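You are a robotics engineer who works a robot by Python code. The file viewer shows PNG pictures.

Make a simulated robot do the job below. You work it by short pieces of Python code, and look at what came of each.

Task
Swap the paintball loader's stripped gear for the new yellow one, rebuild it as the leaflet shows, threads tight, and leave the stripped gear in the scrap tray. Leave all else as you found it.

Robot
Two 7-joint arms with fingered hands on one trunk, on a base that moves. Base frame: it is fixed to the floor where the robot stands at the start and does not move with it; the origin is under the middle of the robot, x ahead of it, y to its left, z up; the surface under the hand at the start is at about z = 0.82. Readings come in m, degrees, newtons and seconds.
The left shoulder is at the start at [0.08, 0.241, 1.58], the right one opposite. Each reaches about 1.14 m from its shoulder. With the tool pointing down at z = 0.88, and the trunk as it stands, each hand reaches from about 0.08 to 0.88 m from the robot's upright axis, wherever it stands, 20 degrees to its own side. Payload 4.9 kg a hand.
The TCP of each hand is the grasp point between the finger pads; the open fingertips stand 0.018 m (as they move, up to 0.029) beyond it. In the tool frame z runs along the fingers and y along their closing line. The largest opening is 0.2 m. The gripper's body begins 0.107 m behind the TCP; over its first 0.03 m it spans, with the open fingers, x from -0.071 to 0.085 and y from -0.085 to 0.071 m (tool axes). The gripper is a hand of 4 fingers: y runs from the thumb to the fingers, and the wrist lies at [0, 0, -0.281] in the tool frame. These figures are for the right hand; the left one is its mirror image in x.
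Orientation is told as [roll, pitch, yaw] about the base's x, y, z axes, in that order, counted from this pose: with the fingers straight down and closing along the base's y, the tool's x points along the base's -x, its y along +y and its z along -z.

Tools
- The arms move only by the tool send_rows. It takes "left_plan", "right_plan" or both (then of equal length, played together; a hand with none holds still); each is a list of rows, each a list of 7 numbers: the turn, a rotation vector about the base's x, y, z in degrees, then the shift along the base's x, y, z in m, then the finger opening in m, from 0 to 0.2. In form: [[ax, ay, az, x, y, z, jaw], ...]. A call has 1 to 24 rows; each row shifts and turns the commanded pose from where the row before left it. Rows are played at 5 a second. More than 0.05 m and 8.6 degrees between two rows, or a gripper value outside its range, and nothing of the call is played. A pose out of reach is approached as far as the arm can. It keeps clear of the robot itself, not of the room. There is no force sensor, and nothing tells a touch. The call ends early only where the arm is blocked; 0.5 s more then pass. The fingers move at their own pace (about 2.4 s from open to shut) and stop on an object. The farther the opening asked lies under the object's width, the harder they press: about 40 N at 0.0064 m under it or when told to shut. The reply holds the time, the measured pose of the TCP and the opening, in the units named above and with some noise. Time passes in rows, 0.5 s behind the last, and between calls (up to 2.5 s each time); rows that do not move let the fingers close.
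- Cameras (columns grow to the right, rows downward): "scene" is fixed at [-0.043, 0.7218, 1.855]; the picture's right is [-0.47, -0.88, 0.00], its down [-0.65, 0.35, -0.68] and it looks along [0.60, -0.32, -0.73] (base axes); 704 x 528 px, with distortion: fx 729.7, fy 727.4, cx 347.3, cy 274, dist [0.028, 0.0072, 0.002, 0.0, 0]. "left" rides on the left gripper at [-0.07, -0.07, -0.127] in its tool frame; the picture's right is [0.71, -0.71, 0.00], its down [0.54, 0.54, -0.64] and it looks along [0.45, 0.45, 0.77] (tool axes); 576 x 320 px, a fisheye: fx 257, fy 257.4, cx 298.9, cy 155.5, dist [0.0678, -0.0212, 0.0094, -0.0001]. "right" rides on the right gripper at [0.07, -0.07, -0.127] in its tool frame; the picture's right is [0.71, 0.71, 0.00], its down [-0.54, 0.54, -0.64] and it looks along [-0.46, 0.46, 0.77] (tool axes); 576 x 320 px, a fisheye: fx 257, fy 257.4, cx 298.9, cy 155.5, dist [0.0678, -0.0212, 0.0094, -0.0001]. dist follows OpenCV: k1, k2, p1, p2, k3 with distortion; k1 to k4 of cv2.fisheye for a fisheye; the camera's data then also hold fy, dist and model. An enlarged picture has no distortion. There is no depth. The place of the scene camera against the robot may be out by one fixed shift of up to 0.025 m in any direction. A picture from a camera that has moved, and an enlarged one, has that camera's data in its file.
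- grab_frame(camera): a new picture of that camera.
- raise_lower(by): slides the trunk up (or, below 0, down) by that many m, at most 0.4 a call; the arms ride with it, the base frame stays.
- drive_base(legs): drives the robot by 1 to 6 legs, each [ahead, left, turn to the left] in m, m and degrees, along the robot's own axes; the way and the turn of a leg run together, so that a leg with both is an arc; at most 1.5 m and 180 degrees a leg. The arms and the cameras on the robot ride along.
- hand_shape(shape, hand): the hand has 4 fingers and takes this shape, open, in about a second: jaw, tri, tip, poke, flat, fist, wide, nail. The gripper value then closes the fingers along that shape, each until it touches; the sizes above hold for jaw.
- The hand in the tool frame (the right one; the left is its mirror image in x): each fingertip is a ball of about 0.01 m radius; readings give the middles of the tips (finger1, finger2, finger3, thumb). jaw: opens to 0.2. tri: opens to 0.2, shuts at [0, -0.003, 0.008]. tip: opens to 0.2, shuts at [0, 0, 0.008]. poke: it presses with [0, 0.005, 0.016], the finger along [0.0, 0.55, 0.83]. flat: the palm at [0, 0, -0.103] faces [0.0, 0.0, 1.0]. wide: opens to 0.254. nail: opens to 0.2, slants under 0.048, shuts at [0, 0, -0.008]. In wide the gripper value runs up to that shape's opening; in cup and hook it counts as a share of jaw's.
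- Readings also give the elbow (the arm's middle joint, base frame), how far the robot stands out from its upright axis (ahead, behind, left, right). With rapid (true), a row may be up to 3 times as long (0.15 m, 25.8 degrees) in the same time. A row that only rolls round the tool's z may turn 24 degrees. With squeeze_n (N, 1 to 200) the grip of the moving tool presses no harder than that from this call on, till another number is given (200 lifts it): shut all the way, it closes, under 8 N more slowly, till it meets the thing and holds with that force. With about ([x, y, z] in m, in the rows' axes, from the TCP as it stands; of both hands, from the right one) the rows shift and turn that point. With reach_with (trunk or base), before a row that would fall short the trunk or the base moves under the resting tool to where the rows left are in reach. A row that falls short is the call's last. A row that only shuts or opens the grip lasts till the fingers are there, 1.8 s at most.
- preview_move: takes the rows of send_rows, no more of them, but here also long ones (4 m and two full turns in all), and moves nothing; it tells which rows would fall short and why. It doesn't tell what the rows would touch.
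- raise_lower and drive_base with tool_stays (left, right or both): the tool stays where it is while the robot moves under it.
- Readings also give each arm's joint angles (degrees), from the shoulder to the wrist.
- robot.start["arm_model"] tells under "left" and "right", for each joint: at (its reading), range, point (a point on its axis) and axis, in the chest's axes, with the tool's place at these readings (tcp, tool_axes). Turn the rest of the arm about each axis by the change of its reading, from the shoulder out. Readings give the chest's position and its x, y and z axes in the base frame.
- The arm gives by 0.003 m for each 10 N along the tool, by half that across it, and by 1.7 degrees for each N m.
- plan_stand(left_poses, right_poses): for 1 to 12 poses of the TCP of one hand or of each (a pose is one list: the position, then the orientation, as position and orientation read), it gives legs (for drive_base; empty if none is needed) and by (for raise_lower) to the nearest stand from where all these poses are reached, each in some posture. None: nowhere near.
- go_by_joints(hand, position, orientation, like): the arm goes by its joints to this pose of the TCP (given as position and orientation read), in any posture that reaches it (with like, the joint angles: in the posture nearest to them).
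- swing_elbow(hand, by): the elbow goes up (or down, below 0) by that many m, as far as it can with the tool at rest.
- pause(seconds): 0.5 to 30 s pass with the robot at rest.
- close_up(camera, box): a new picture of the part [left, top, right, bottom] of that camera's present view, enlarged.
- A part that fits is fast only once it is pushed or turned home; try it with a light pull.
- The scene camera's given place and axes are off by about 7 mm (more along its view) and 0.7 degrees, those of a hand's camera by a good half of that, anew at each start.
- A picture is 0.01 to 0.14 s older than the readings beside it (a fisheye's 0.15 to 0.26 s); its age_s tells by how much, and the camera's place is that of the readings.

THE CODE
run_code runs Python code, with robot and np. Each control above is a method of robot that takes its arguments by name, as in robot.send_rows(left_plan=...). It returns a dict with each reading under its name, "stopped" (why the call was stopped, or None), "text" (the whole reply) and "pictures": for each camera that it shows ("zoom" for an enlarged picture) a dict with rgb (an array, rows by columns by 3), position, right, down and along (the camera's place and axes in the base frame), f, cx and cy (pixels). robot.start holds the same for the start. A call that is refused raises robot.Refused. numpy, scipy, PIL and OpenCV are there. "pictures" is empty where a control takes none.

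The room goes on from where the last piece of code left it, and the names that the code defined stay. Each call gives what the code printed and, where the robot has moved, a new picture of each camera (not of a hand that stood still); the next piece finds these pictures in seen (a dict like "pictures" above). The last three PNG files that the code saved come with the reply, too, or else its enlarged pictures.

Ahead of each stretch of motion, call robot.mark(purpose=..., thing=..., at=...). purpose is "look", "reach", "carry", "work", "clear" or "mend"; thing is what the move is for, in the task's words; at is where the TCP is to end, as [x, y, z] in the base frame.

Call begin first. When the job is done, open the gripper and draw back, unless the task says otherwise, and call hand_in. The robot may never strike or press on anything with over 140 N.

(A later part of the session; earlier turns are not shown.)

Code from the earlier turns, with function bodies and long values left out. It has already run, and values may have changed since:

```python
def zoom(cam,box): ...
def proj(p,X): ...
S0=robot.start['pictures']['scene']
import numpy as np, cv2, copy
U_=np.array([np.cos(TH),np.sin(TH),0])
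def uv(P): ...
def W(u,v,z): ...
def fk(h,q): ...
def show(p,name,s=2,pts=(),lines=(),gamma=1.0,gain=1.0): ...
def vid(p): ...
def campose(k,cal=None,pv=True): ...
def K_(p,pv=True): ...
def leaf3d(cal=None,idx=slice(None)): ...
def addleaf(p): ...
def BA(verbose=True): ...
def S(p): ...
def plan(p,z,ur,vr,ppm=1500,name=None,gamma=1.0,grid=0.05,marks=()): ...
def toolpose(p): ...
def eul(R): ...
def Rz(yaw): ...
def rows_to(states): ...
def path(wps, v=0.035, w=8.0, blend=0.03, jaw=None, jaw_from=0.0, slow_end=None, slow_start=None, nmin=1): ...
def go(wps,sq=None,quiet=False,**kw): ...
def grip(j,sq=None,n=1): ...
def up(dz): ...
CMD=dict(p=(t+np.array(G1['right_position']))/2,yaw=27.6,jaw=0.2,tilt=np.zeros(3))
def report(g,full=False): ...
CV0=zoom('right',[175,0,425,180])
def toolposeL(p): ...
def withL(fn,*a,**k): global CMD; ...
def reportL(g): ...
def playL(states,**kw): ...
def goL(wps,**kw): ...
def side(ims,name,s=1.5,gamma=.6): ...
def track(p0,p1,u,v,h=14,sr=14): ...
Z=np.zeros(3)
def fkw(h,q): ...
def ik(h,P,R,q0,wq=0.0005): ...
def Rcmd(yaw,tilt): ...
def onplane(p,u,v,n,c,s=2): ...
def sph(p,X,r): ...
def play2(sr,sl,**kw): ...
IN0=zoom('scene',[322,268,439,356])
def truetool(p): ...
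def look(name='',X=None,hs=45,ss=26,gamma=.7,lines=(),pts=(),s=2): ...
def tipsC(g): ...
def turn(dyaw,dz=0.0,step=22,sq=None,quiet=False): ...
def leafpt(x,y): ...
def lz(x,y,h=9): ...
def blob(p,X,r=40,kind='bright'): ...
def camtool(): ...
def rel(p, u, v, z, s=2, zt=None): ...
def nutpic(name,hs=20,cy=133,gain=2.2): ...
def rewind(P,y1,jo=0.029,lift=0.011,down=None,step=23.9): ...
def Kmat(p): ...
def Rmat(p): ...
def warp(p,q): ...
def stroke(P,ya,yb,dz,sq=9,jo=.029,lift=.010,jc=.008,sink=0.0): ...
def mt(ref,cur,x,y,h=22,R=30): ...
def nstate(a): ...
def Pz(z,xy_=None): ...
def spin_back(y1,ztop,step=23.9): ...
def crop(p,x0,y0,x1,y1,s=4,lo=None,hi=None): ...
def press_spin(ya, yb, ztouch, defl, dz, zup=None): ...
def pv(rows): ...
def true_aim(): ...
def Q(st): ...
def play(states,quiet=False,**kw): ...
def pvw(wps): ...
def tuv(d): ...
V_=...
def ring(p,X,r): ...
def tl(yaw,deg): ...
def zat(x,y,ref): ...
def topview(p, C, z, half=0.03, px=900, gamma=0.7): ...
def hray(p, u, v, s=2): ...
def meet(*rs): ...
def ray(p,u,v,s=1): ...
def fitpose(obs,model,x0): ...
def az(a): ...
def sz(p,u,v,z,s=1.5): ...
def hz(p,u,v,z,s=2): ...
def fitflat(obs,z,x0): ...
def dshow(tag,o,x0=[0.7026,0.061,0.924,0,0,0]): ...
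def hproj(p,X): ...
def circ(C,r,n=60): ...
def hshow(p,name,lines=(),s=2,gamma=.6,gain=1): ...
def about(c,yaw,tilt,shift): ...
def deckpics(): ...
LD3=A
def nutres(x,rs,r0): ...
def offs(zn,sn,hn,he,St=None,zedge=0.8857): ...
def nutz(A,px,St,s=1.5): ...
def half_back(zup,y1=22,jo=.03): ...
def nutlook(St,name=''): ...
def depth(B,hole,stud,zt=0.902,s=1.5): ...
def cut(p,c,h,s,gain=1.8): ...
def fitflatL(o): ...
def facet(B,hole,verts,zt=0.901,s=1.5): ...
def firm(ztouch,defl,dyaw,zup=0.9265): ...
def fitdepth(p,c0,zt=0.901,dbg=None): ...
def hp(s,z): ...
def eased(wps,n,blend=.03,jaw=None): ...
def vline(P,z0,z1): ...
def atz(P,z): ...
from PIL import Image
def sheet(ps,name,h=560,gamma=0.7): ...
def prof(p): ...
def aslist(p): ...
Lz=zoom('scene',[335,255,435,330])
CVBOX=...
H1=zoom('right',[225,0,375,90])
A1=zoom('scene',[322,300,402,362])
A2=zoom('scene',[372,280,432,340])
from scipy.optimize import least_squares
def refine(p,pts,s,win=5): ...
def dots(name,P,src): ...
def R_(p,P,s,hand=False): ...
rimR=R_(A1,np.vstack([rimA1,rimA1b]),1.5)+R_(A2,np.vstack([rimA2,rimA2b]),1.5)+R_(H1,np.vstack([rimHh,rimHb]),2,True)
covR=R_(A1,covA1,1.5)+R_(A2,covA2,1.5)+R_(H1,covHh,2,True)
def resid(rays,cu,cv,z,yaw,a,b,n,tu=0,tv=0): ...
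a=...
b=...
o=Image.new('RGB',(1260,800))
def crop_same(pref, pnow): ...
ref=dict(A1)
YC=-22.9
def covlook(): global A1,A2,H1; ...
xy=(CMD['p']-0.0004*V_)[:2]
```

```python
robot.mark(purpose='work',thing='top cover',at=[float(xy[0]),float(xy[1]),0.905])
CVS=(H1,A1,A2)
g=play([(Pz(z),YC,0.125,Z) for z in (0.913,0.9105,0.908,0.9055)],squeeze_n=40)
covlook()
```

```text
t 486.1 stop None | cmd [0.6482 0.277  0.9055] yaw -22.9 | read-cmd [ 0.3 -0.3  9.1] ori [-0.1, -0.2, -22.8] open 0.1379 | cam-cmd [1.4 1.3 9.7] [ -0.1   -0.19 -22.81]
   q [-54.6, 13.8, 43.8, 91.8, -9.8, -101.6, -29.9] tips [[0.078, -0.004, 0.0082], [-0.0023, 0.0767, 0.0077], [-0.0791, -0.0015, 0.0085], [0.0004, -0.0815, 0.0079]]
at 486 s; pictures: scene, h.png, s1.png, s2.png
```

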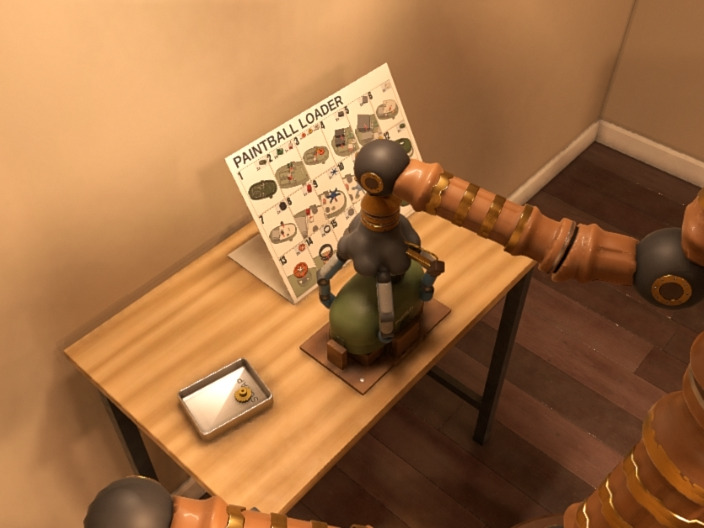

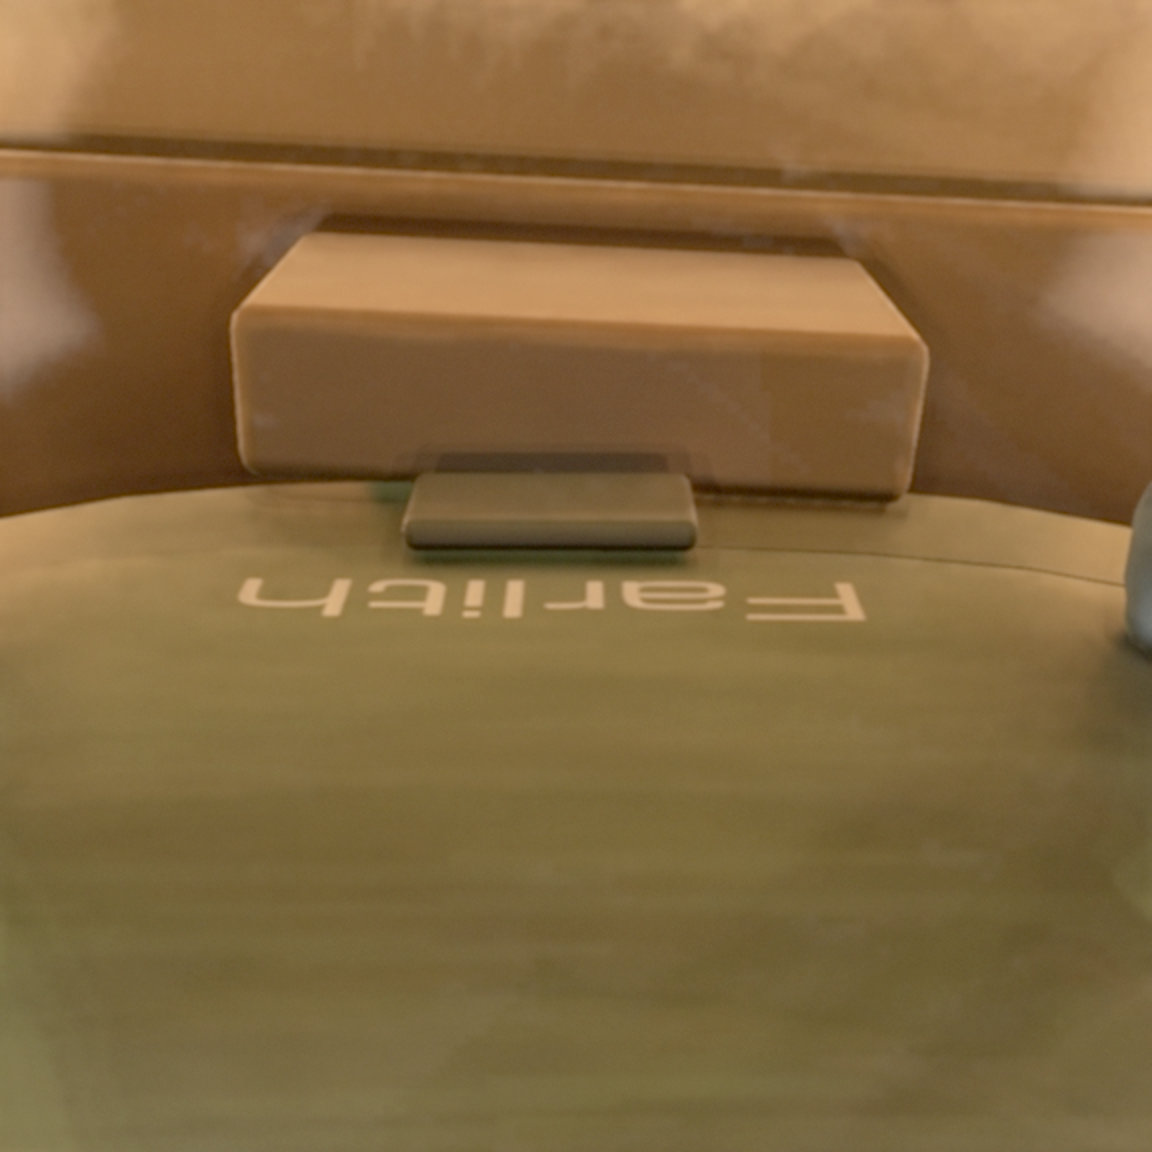

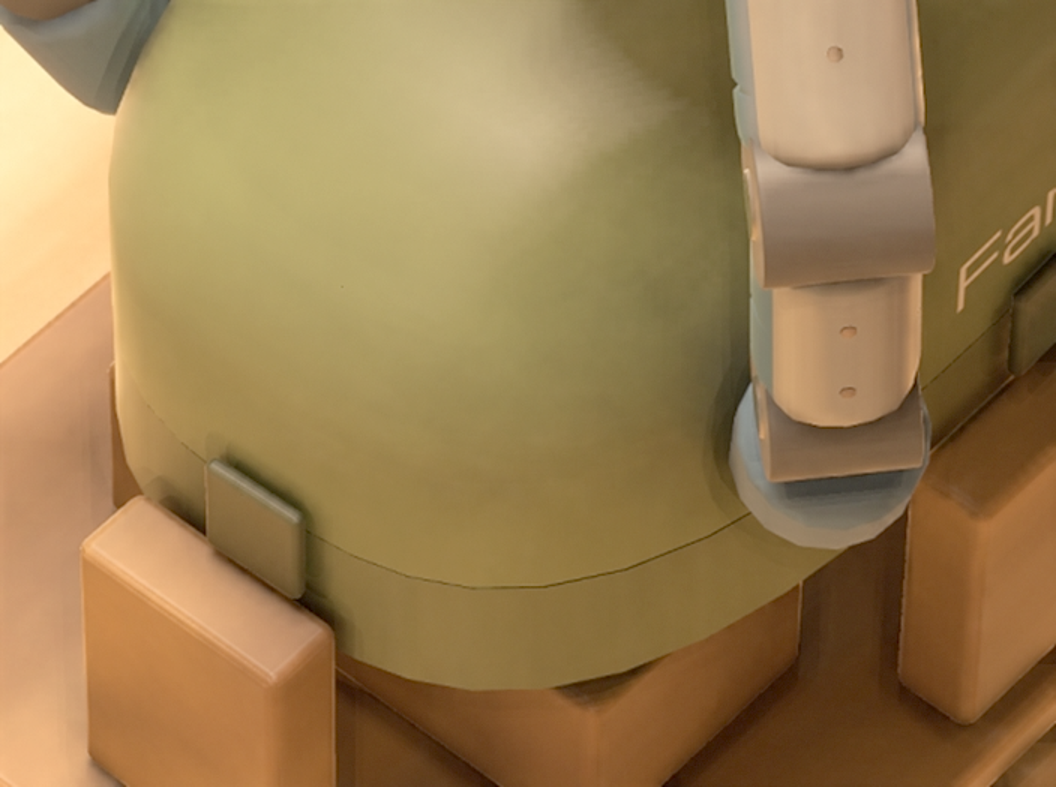

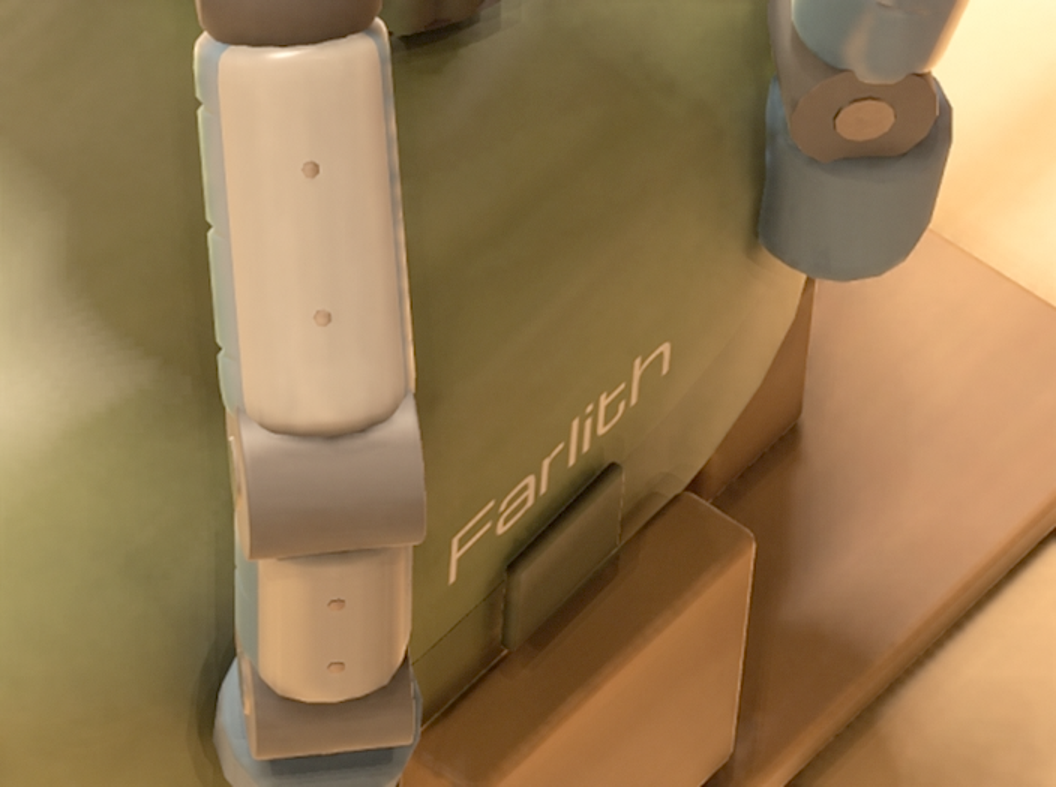

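```python
g=play([(Pz(z),YC,0.125,Z) for z in (0.909,0.913,0.9162,0.9185)])
covlook()
```

```text
t 487.4 stop None | cmd [0.6482 0.277  0.9185] yaw -22.9 | read-cmd [-0.3 -0.3  0. ] ori [0.1, -0.2, -22.7] open 0.1373 | cam-cmd [ 0.9 -0.3  0.2] [  0.05  -0.18 -22.76]
   q [-54.7, 13.4, 43.6, 92.8, -9.5, -102.2, -29.7] tips [[0.078, -0.004, 0.0082], [-0.0023, 0.0767, 0.0077], [-0.0778, -0.0002, 0.0077], [0.0004, -0.0815, 0.0079]]
at 487 s; pictures: scene, right, h.png, s1.png, s2.png
```

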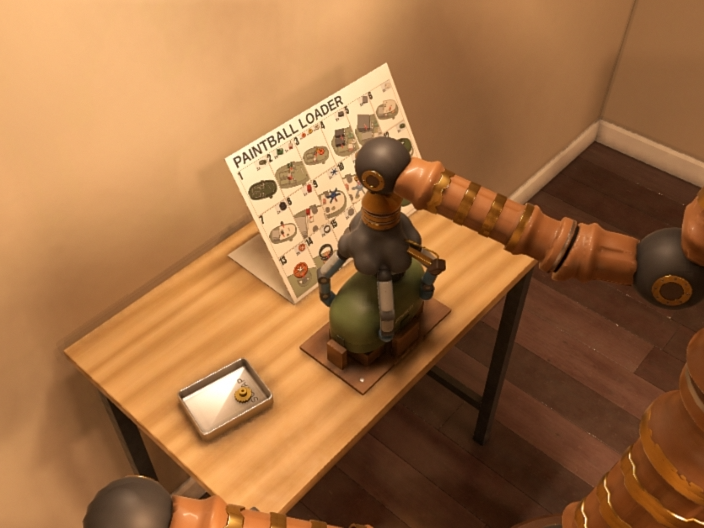

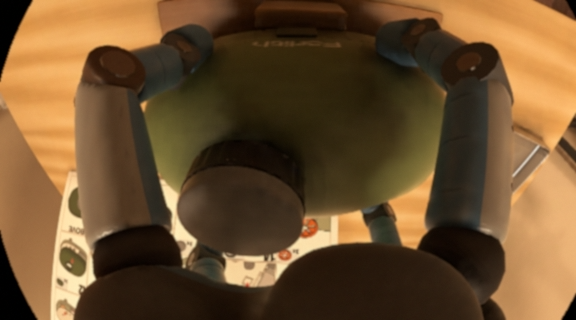

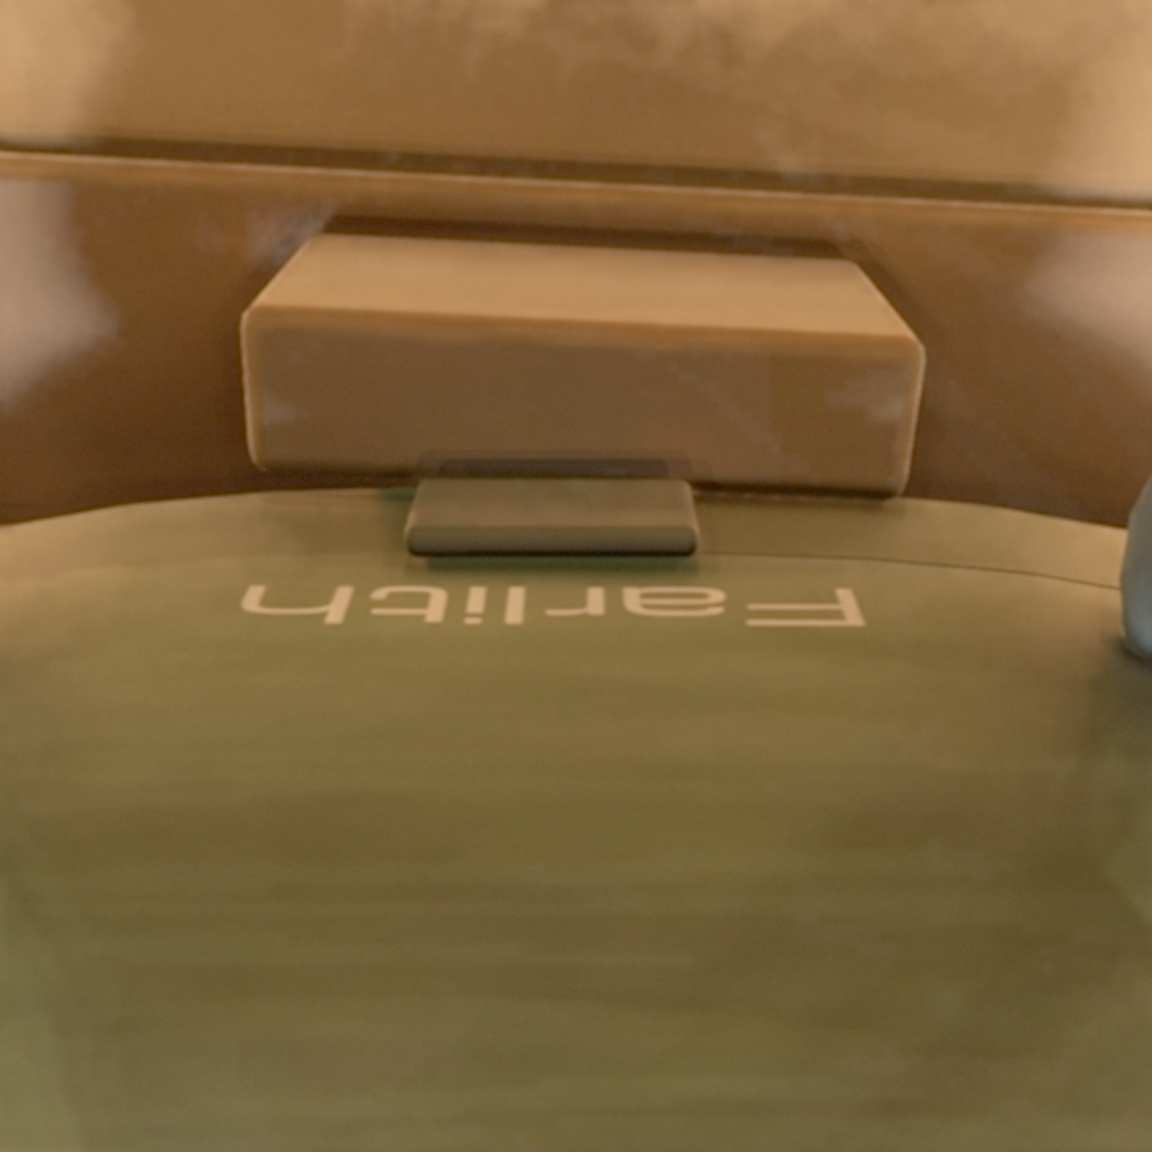

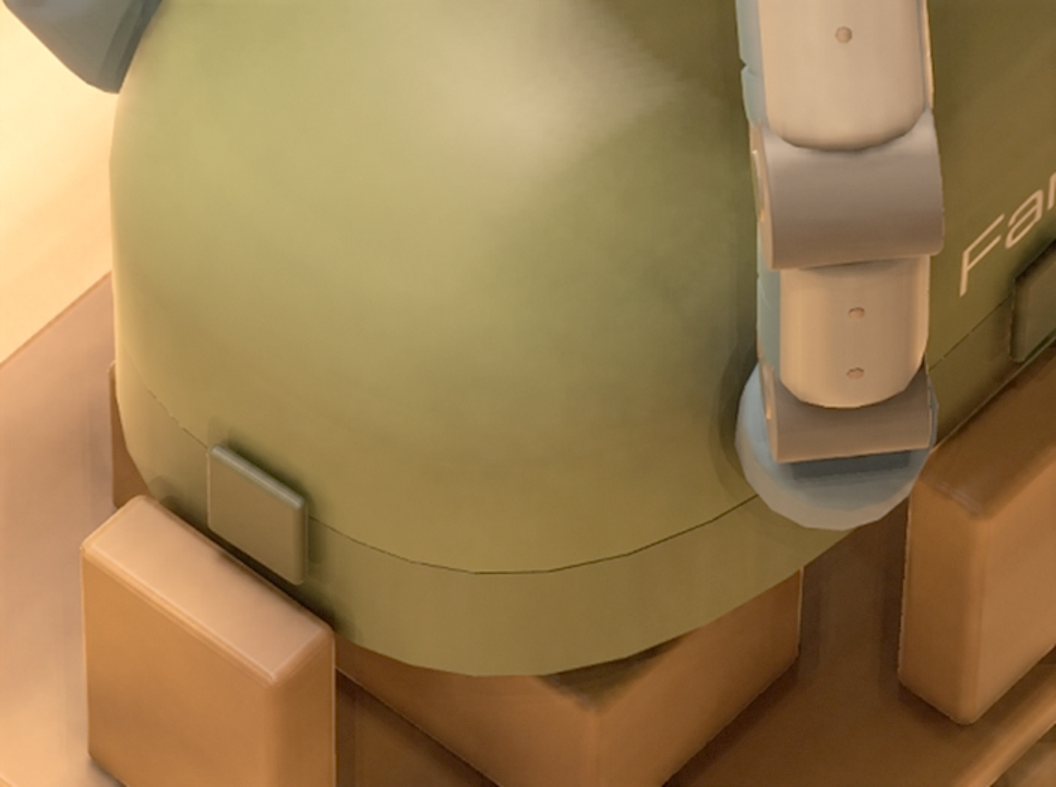

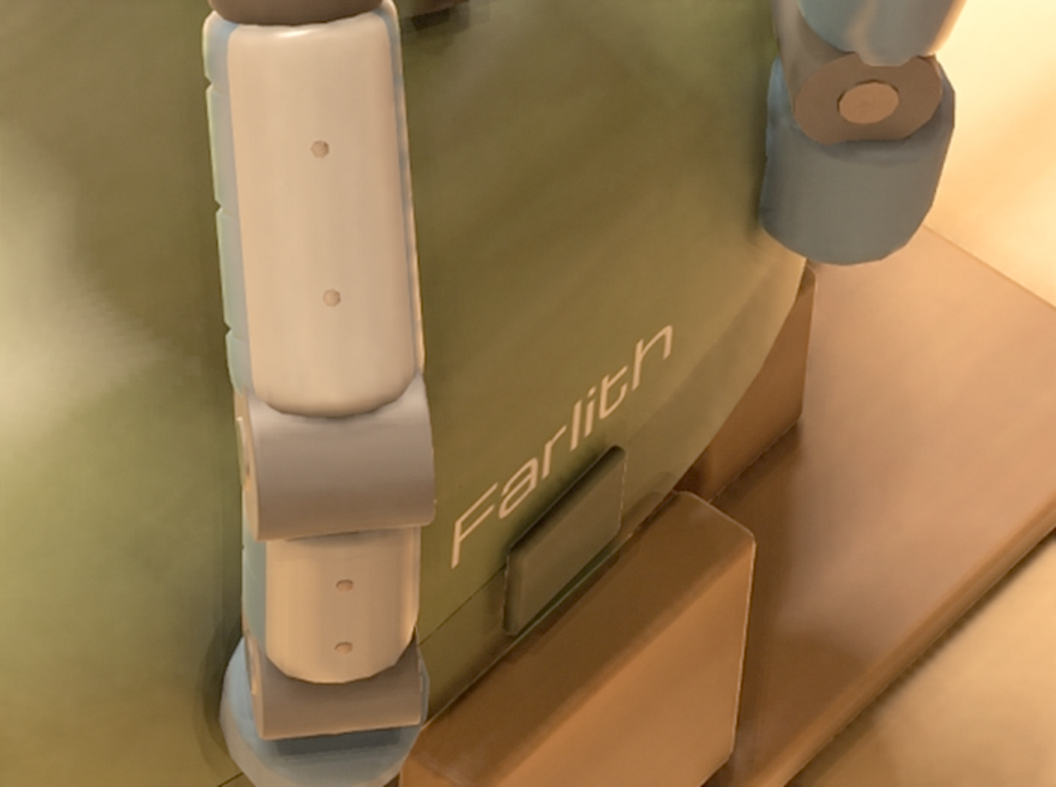

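```python
g=play([(Pz(z),YC,0.125,Z) for z in (0.9165,0.915,0.914)],quiet=True)
robot.mark(purpose='clear',thing='top cover',at=[float(v) for v in W(0.53,-0.16,1.06)])
g=play([(Pz(0.9145),YC,0.178,Z)])
H=zoom('right',CVBOX); sheet([CV0,H],'r1.png',h=750,gamma=0.5)
A1=zoom('scene',[315,255,445,375]); show(A1,'s1.png',s=1.5,gamma=0.7)
```

```text
t 489.7 stop None | cmd [0.6482 0.277  0.9145] yaw -22.9 | read-cmd [-0.5  1.7  0.9] ori [0.0, 0.0, -22.8] open 0.1757 | cam-cmd [ 2.2 -0.   1.6] [ -0.    -0.11 -22.63]
   q [-56.5, 14.0, 46.1, 92.2, -10.2, -101.6, -30.5] tips [[0.0994, 0.0001, 0.0086], [0.0, 0.0975, 0.0087], [-0.0983, 0.0002, 0.0096], [-0.0001, -0.0994, 0.0076]]
at 490 s; pictures: scene, right, r1.png, s1.png
```

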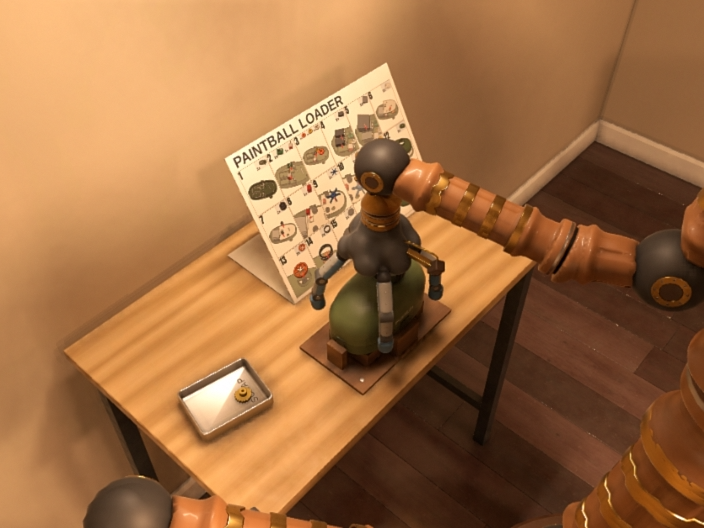

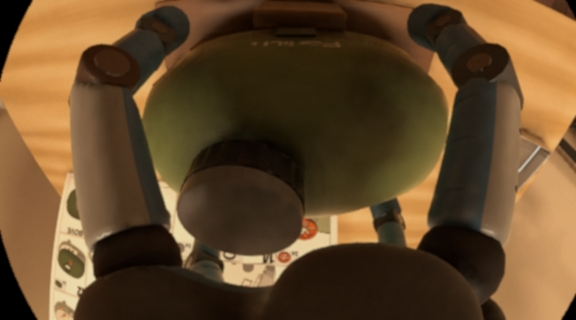

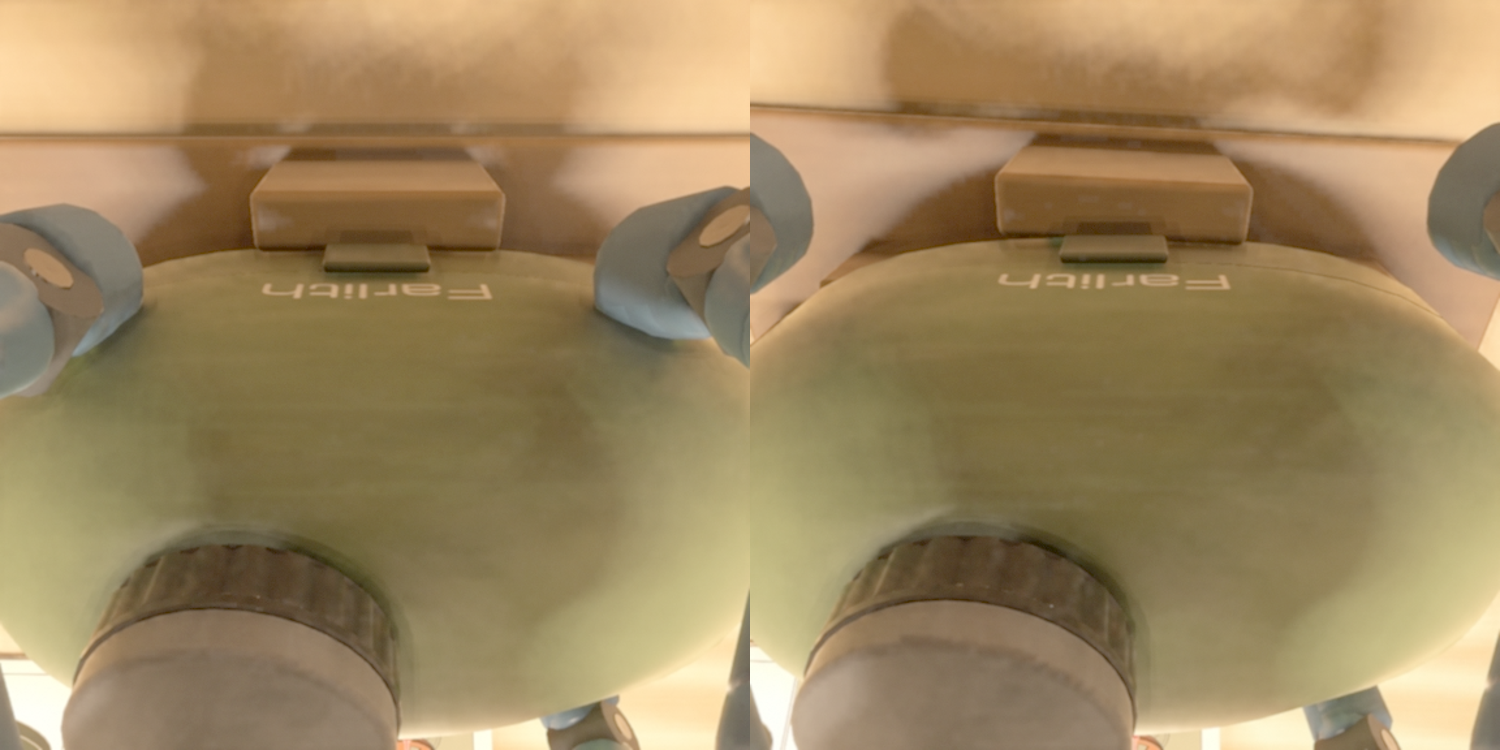

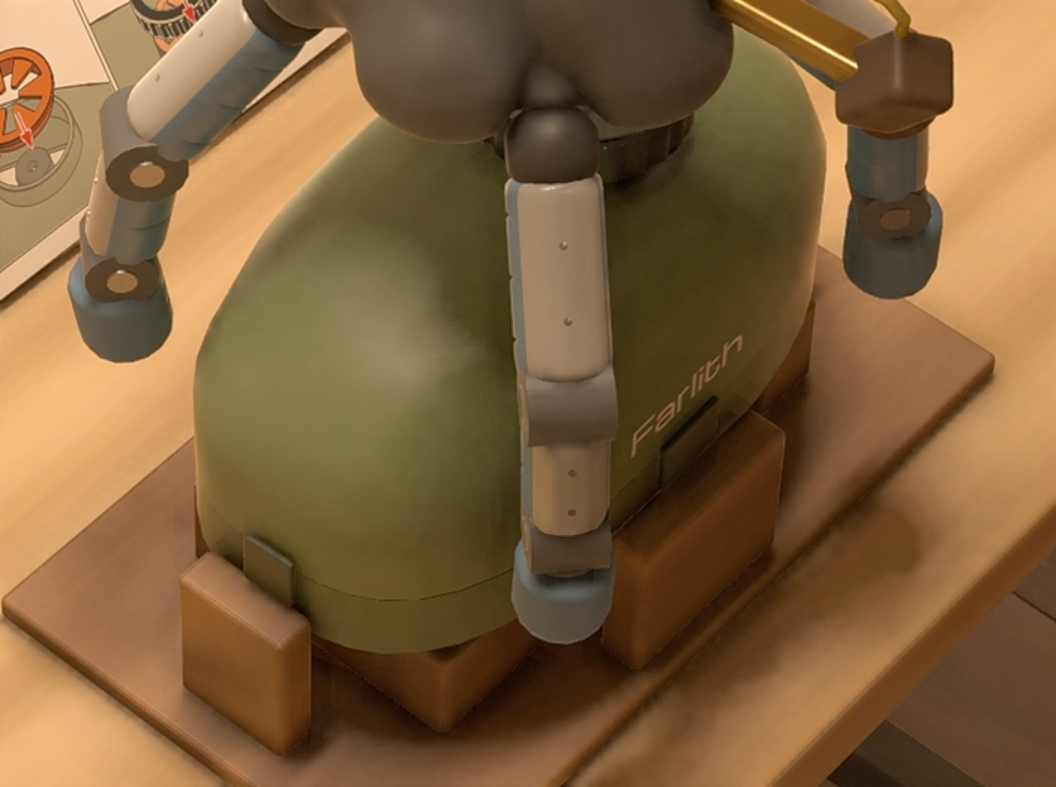

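```python
u0,v0=uv(CMD['p'])[:2]
st=eased([(W(u0,v0,1.035),YC),(W(0.53,-0.16,1.06),YC)],15,blend=0.035)
st=[(p,y,0.19,t) for p,y,j,t in st]
print([np.round(uv(s[0]),3) for s in st])
g=play(st)
print(g['left_position'],g['left_orientation'],g['left_opening'])
F=zoom('scene',[295,225,460,400]); show(F,'s1.png',s=1.6,gamma=0.7)
T=zoom('scene',[170,350,285,445]); show(T,'s2.png',s=1.2,gamma=0.8)
sheet([S0,robot.grab_frame(camera='scene')['pictures']['scene']],'r1.png',h=600,gamma=0.85)
```

```text
[array([0.704, 0.042, 0.92 ]), array([0.704, 0.042, 0.929]), array([0.704, 0.042, 0.944]), array([0.704, 0.042, 0.967]), array([0.704, 0.042, 0.998]), array([0.694, 0.031, 1.032]), array([ 0.667, -0.001,  1.04 ]), array([ 0.637, -0.035,  1.045]), array([ 0.61 , -0.067,  1.049]), array([ 0.584, -0.097,  1.052]), array([ 0.564, -0.12 ,  1.055]), array([ 0.549, -0.137,  1.057]), array([ 0.54 , -0.149,  1.059]), array([ 0.534, -0.155,  1.059]), array([ 0.53, -0.16,  1.06])]
t 493.5 stop None | cmd [0.5529 0.028  1.06  ] yaw -22.9 | read-cmd [ 0.2 -0.2  0.6] ori [0.1, 0.0, -22.8] open 0.1893 | cam-cmd [1.2 0.5 1.3] [  0.04  -0.02 -22.66]
   q [-87.0, 46.9, 118.9, 137.8, -41.4, -105.6, -94.9] tips [[0.105, -0.0001, 0.0078], [0.0001, 0.1048, 0.0079], [-0.1053, -0.0008, 0.0076], [-0.0002, -0.1044, 0.0078]]
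[0.3108, 0.7058, 0.9347] [10.2, -0.2, -160.1] 0.0
at 493 s; pictures: scene, right, s1.png, s2.png, r1.png
```

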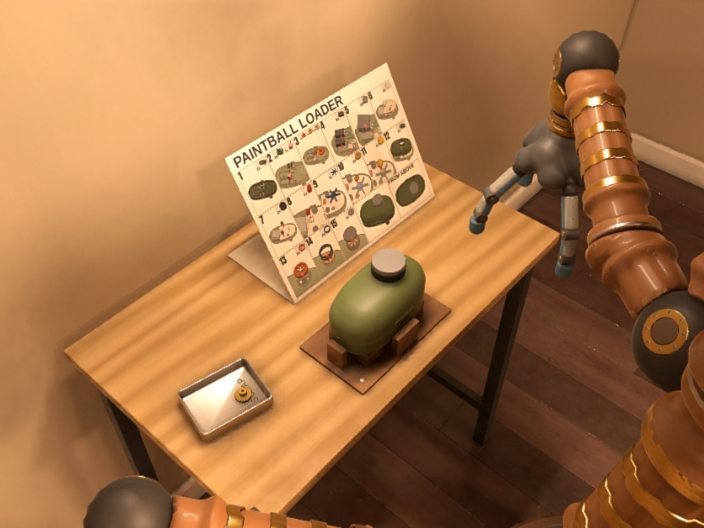

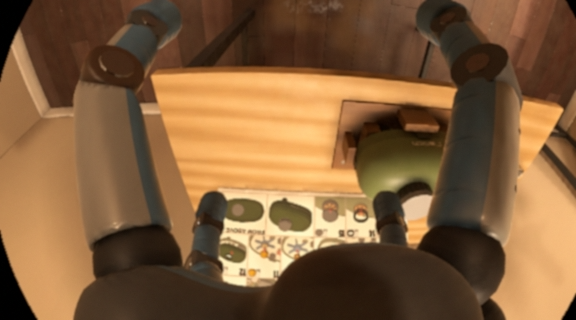

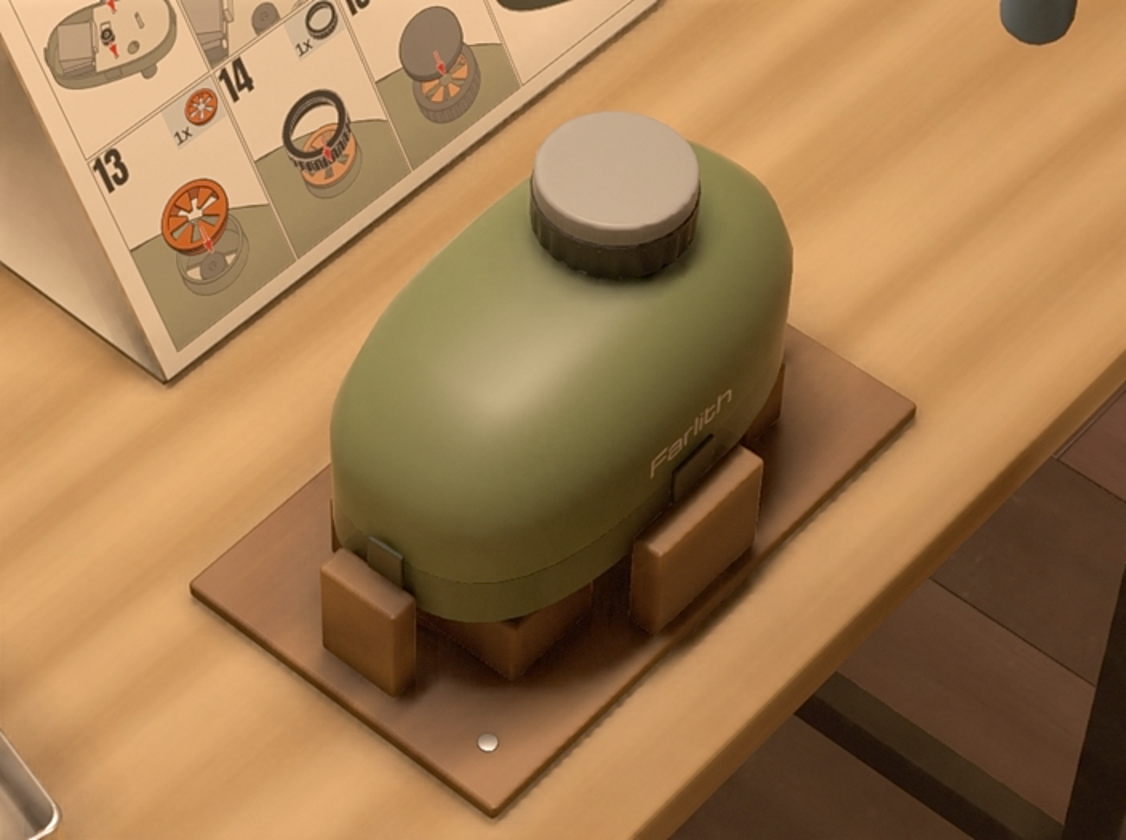

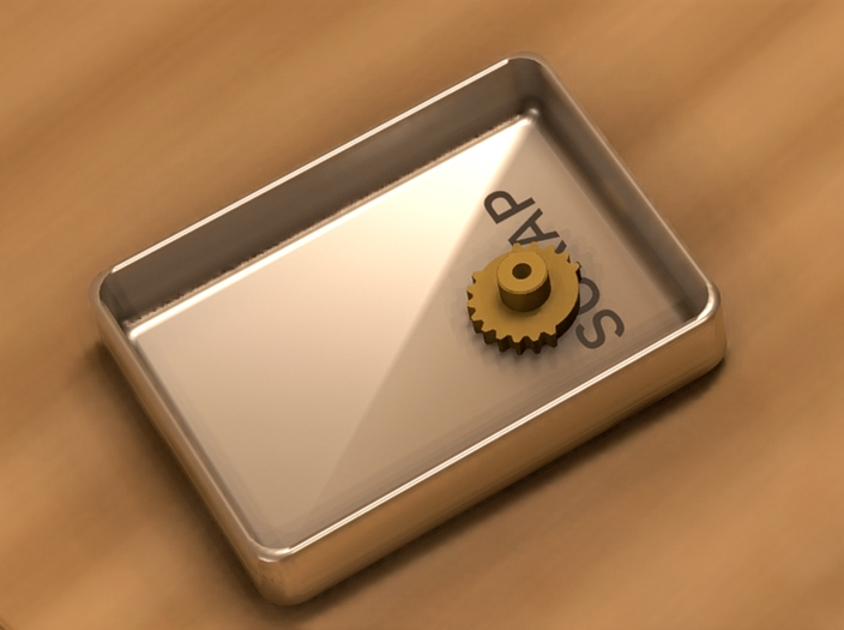

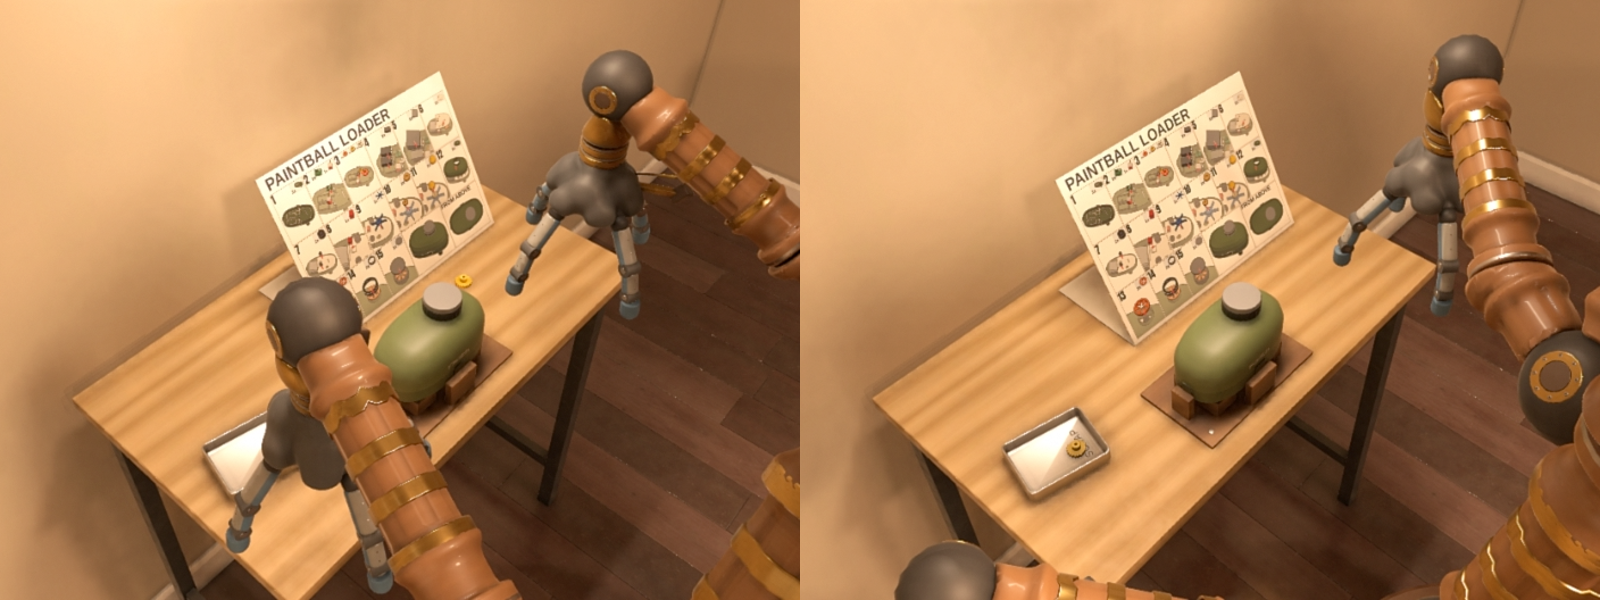

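```python
Lp=robot.grab_frame(camera='left')['pictures']['left']; show(Lp,'l.png',s=2,gamma=0.7)
Hh=zoom('right',[325,90,465,210]); show(Hh,'h.png',s=1.5,gamma=0.6)
```

```text
at 493 s; pictures: l.png, h.png
```

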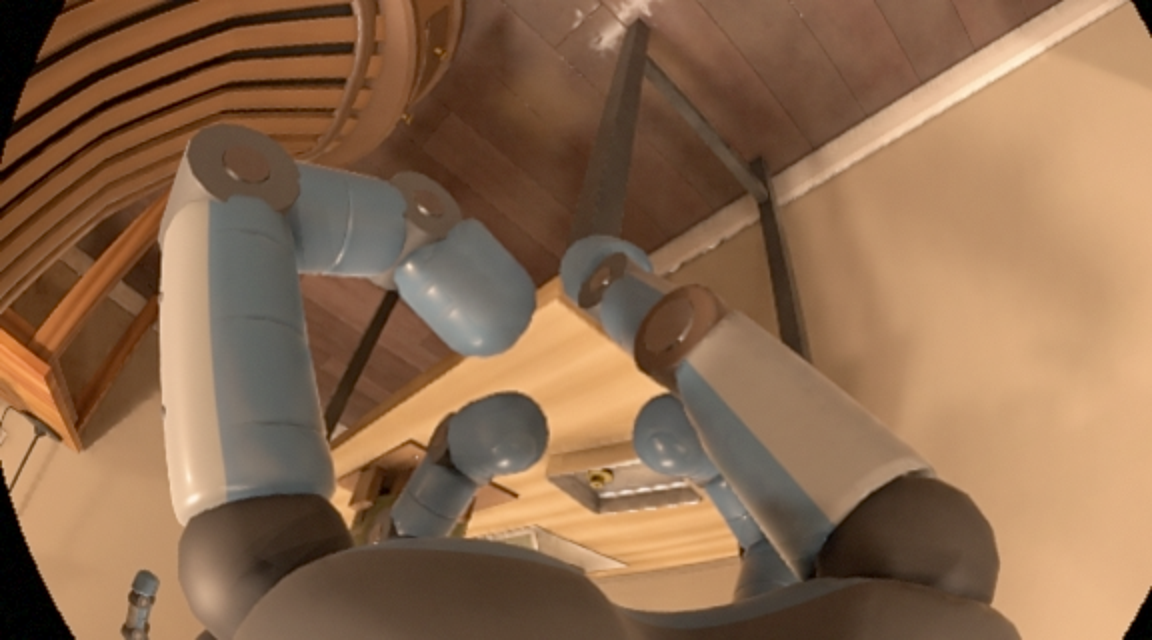

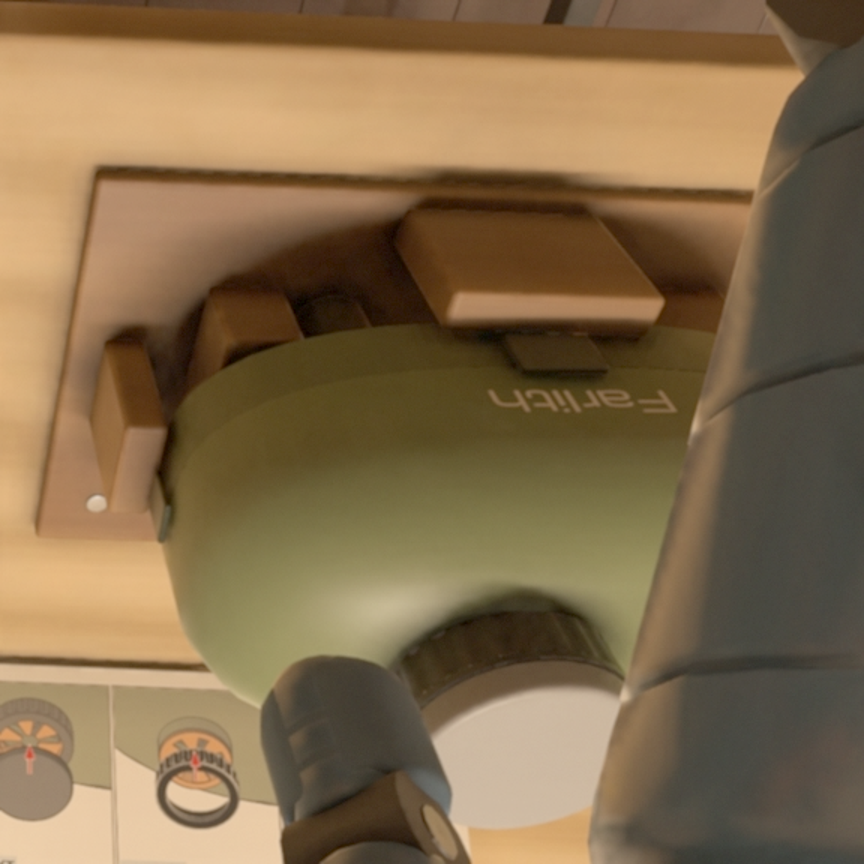

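```python
robot.mark(purpose='clear',thing='paintball loader',at=[0.3108,0.7058,0.9347])
g=robot.hand_shape(shape='jaw',hand='left'); print(g['stopped'],g['left_opening'],g['right_opening'])
```

```text
None 0.1895 0.1893
at 494 s; pictures: scene, left
```

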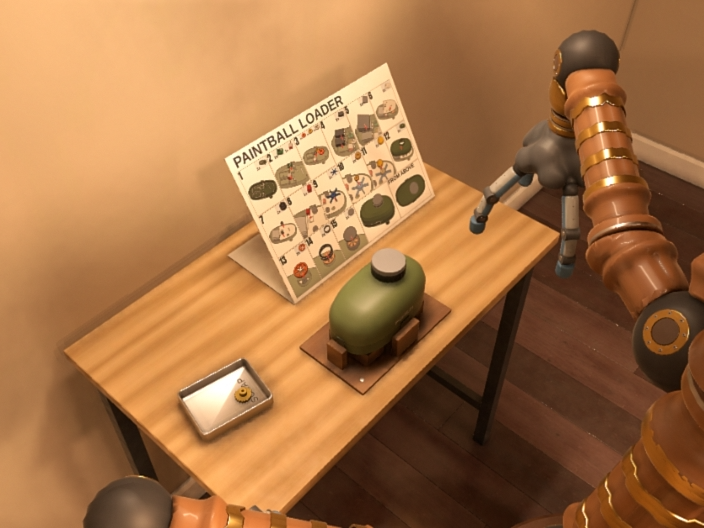

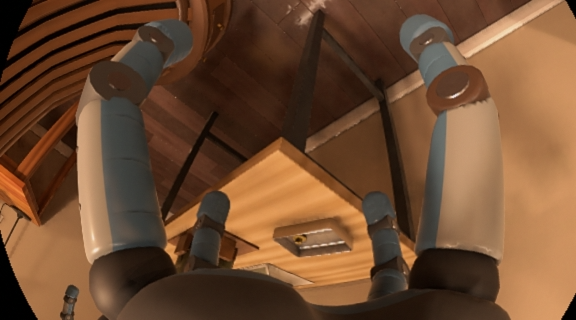

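Request:
hand_in()

```text
Handed in.
```

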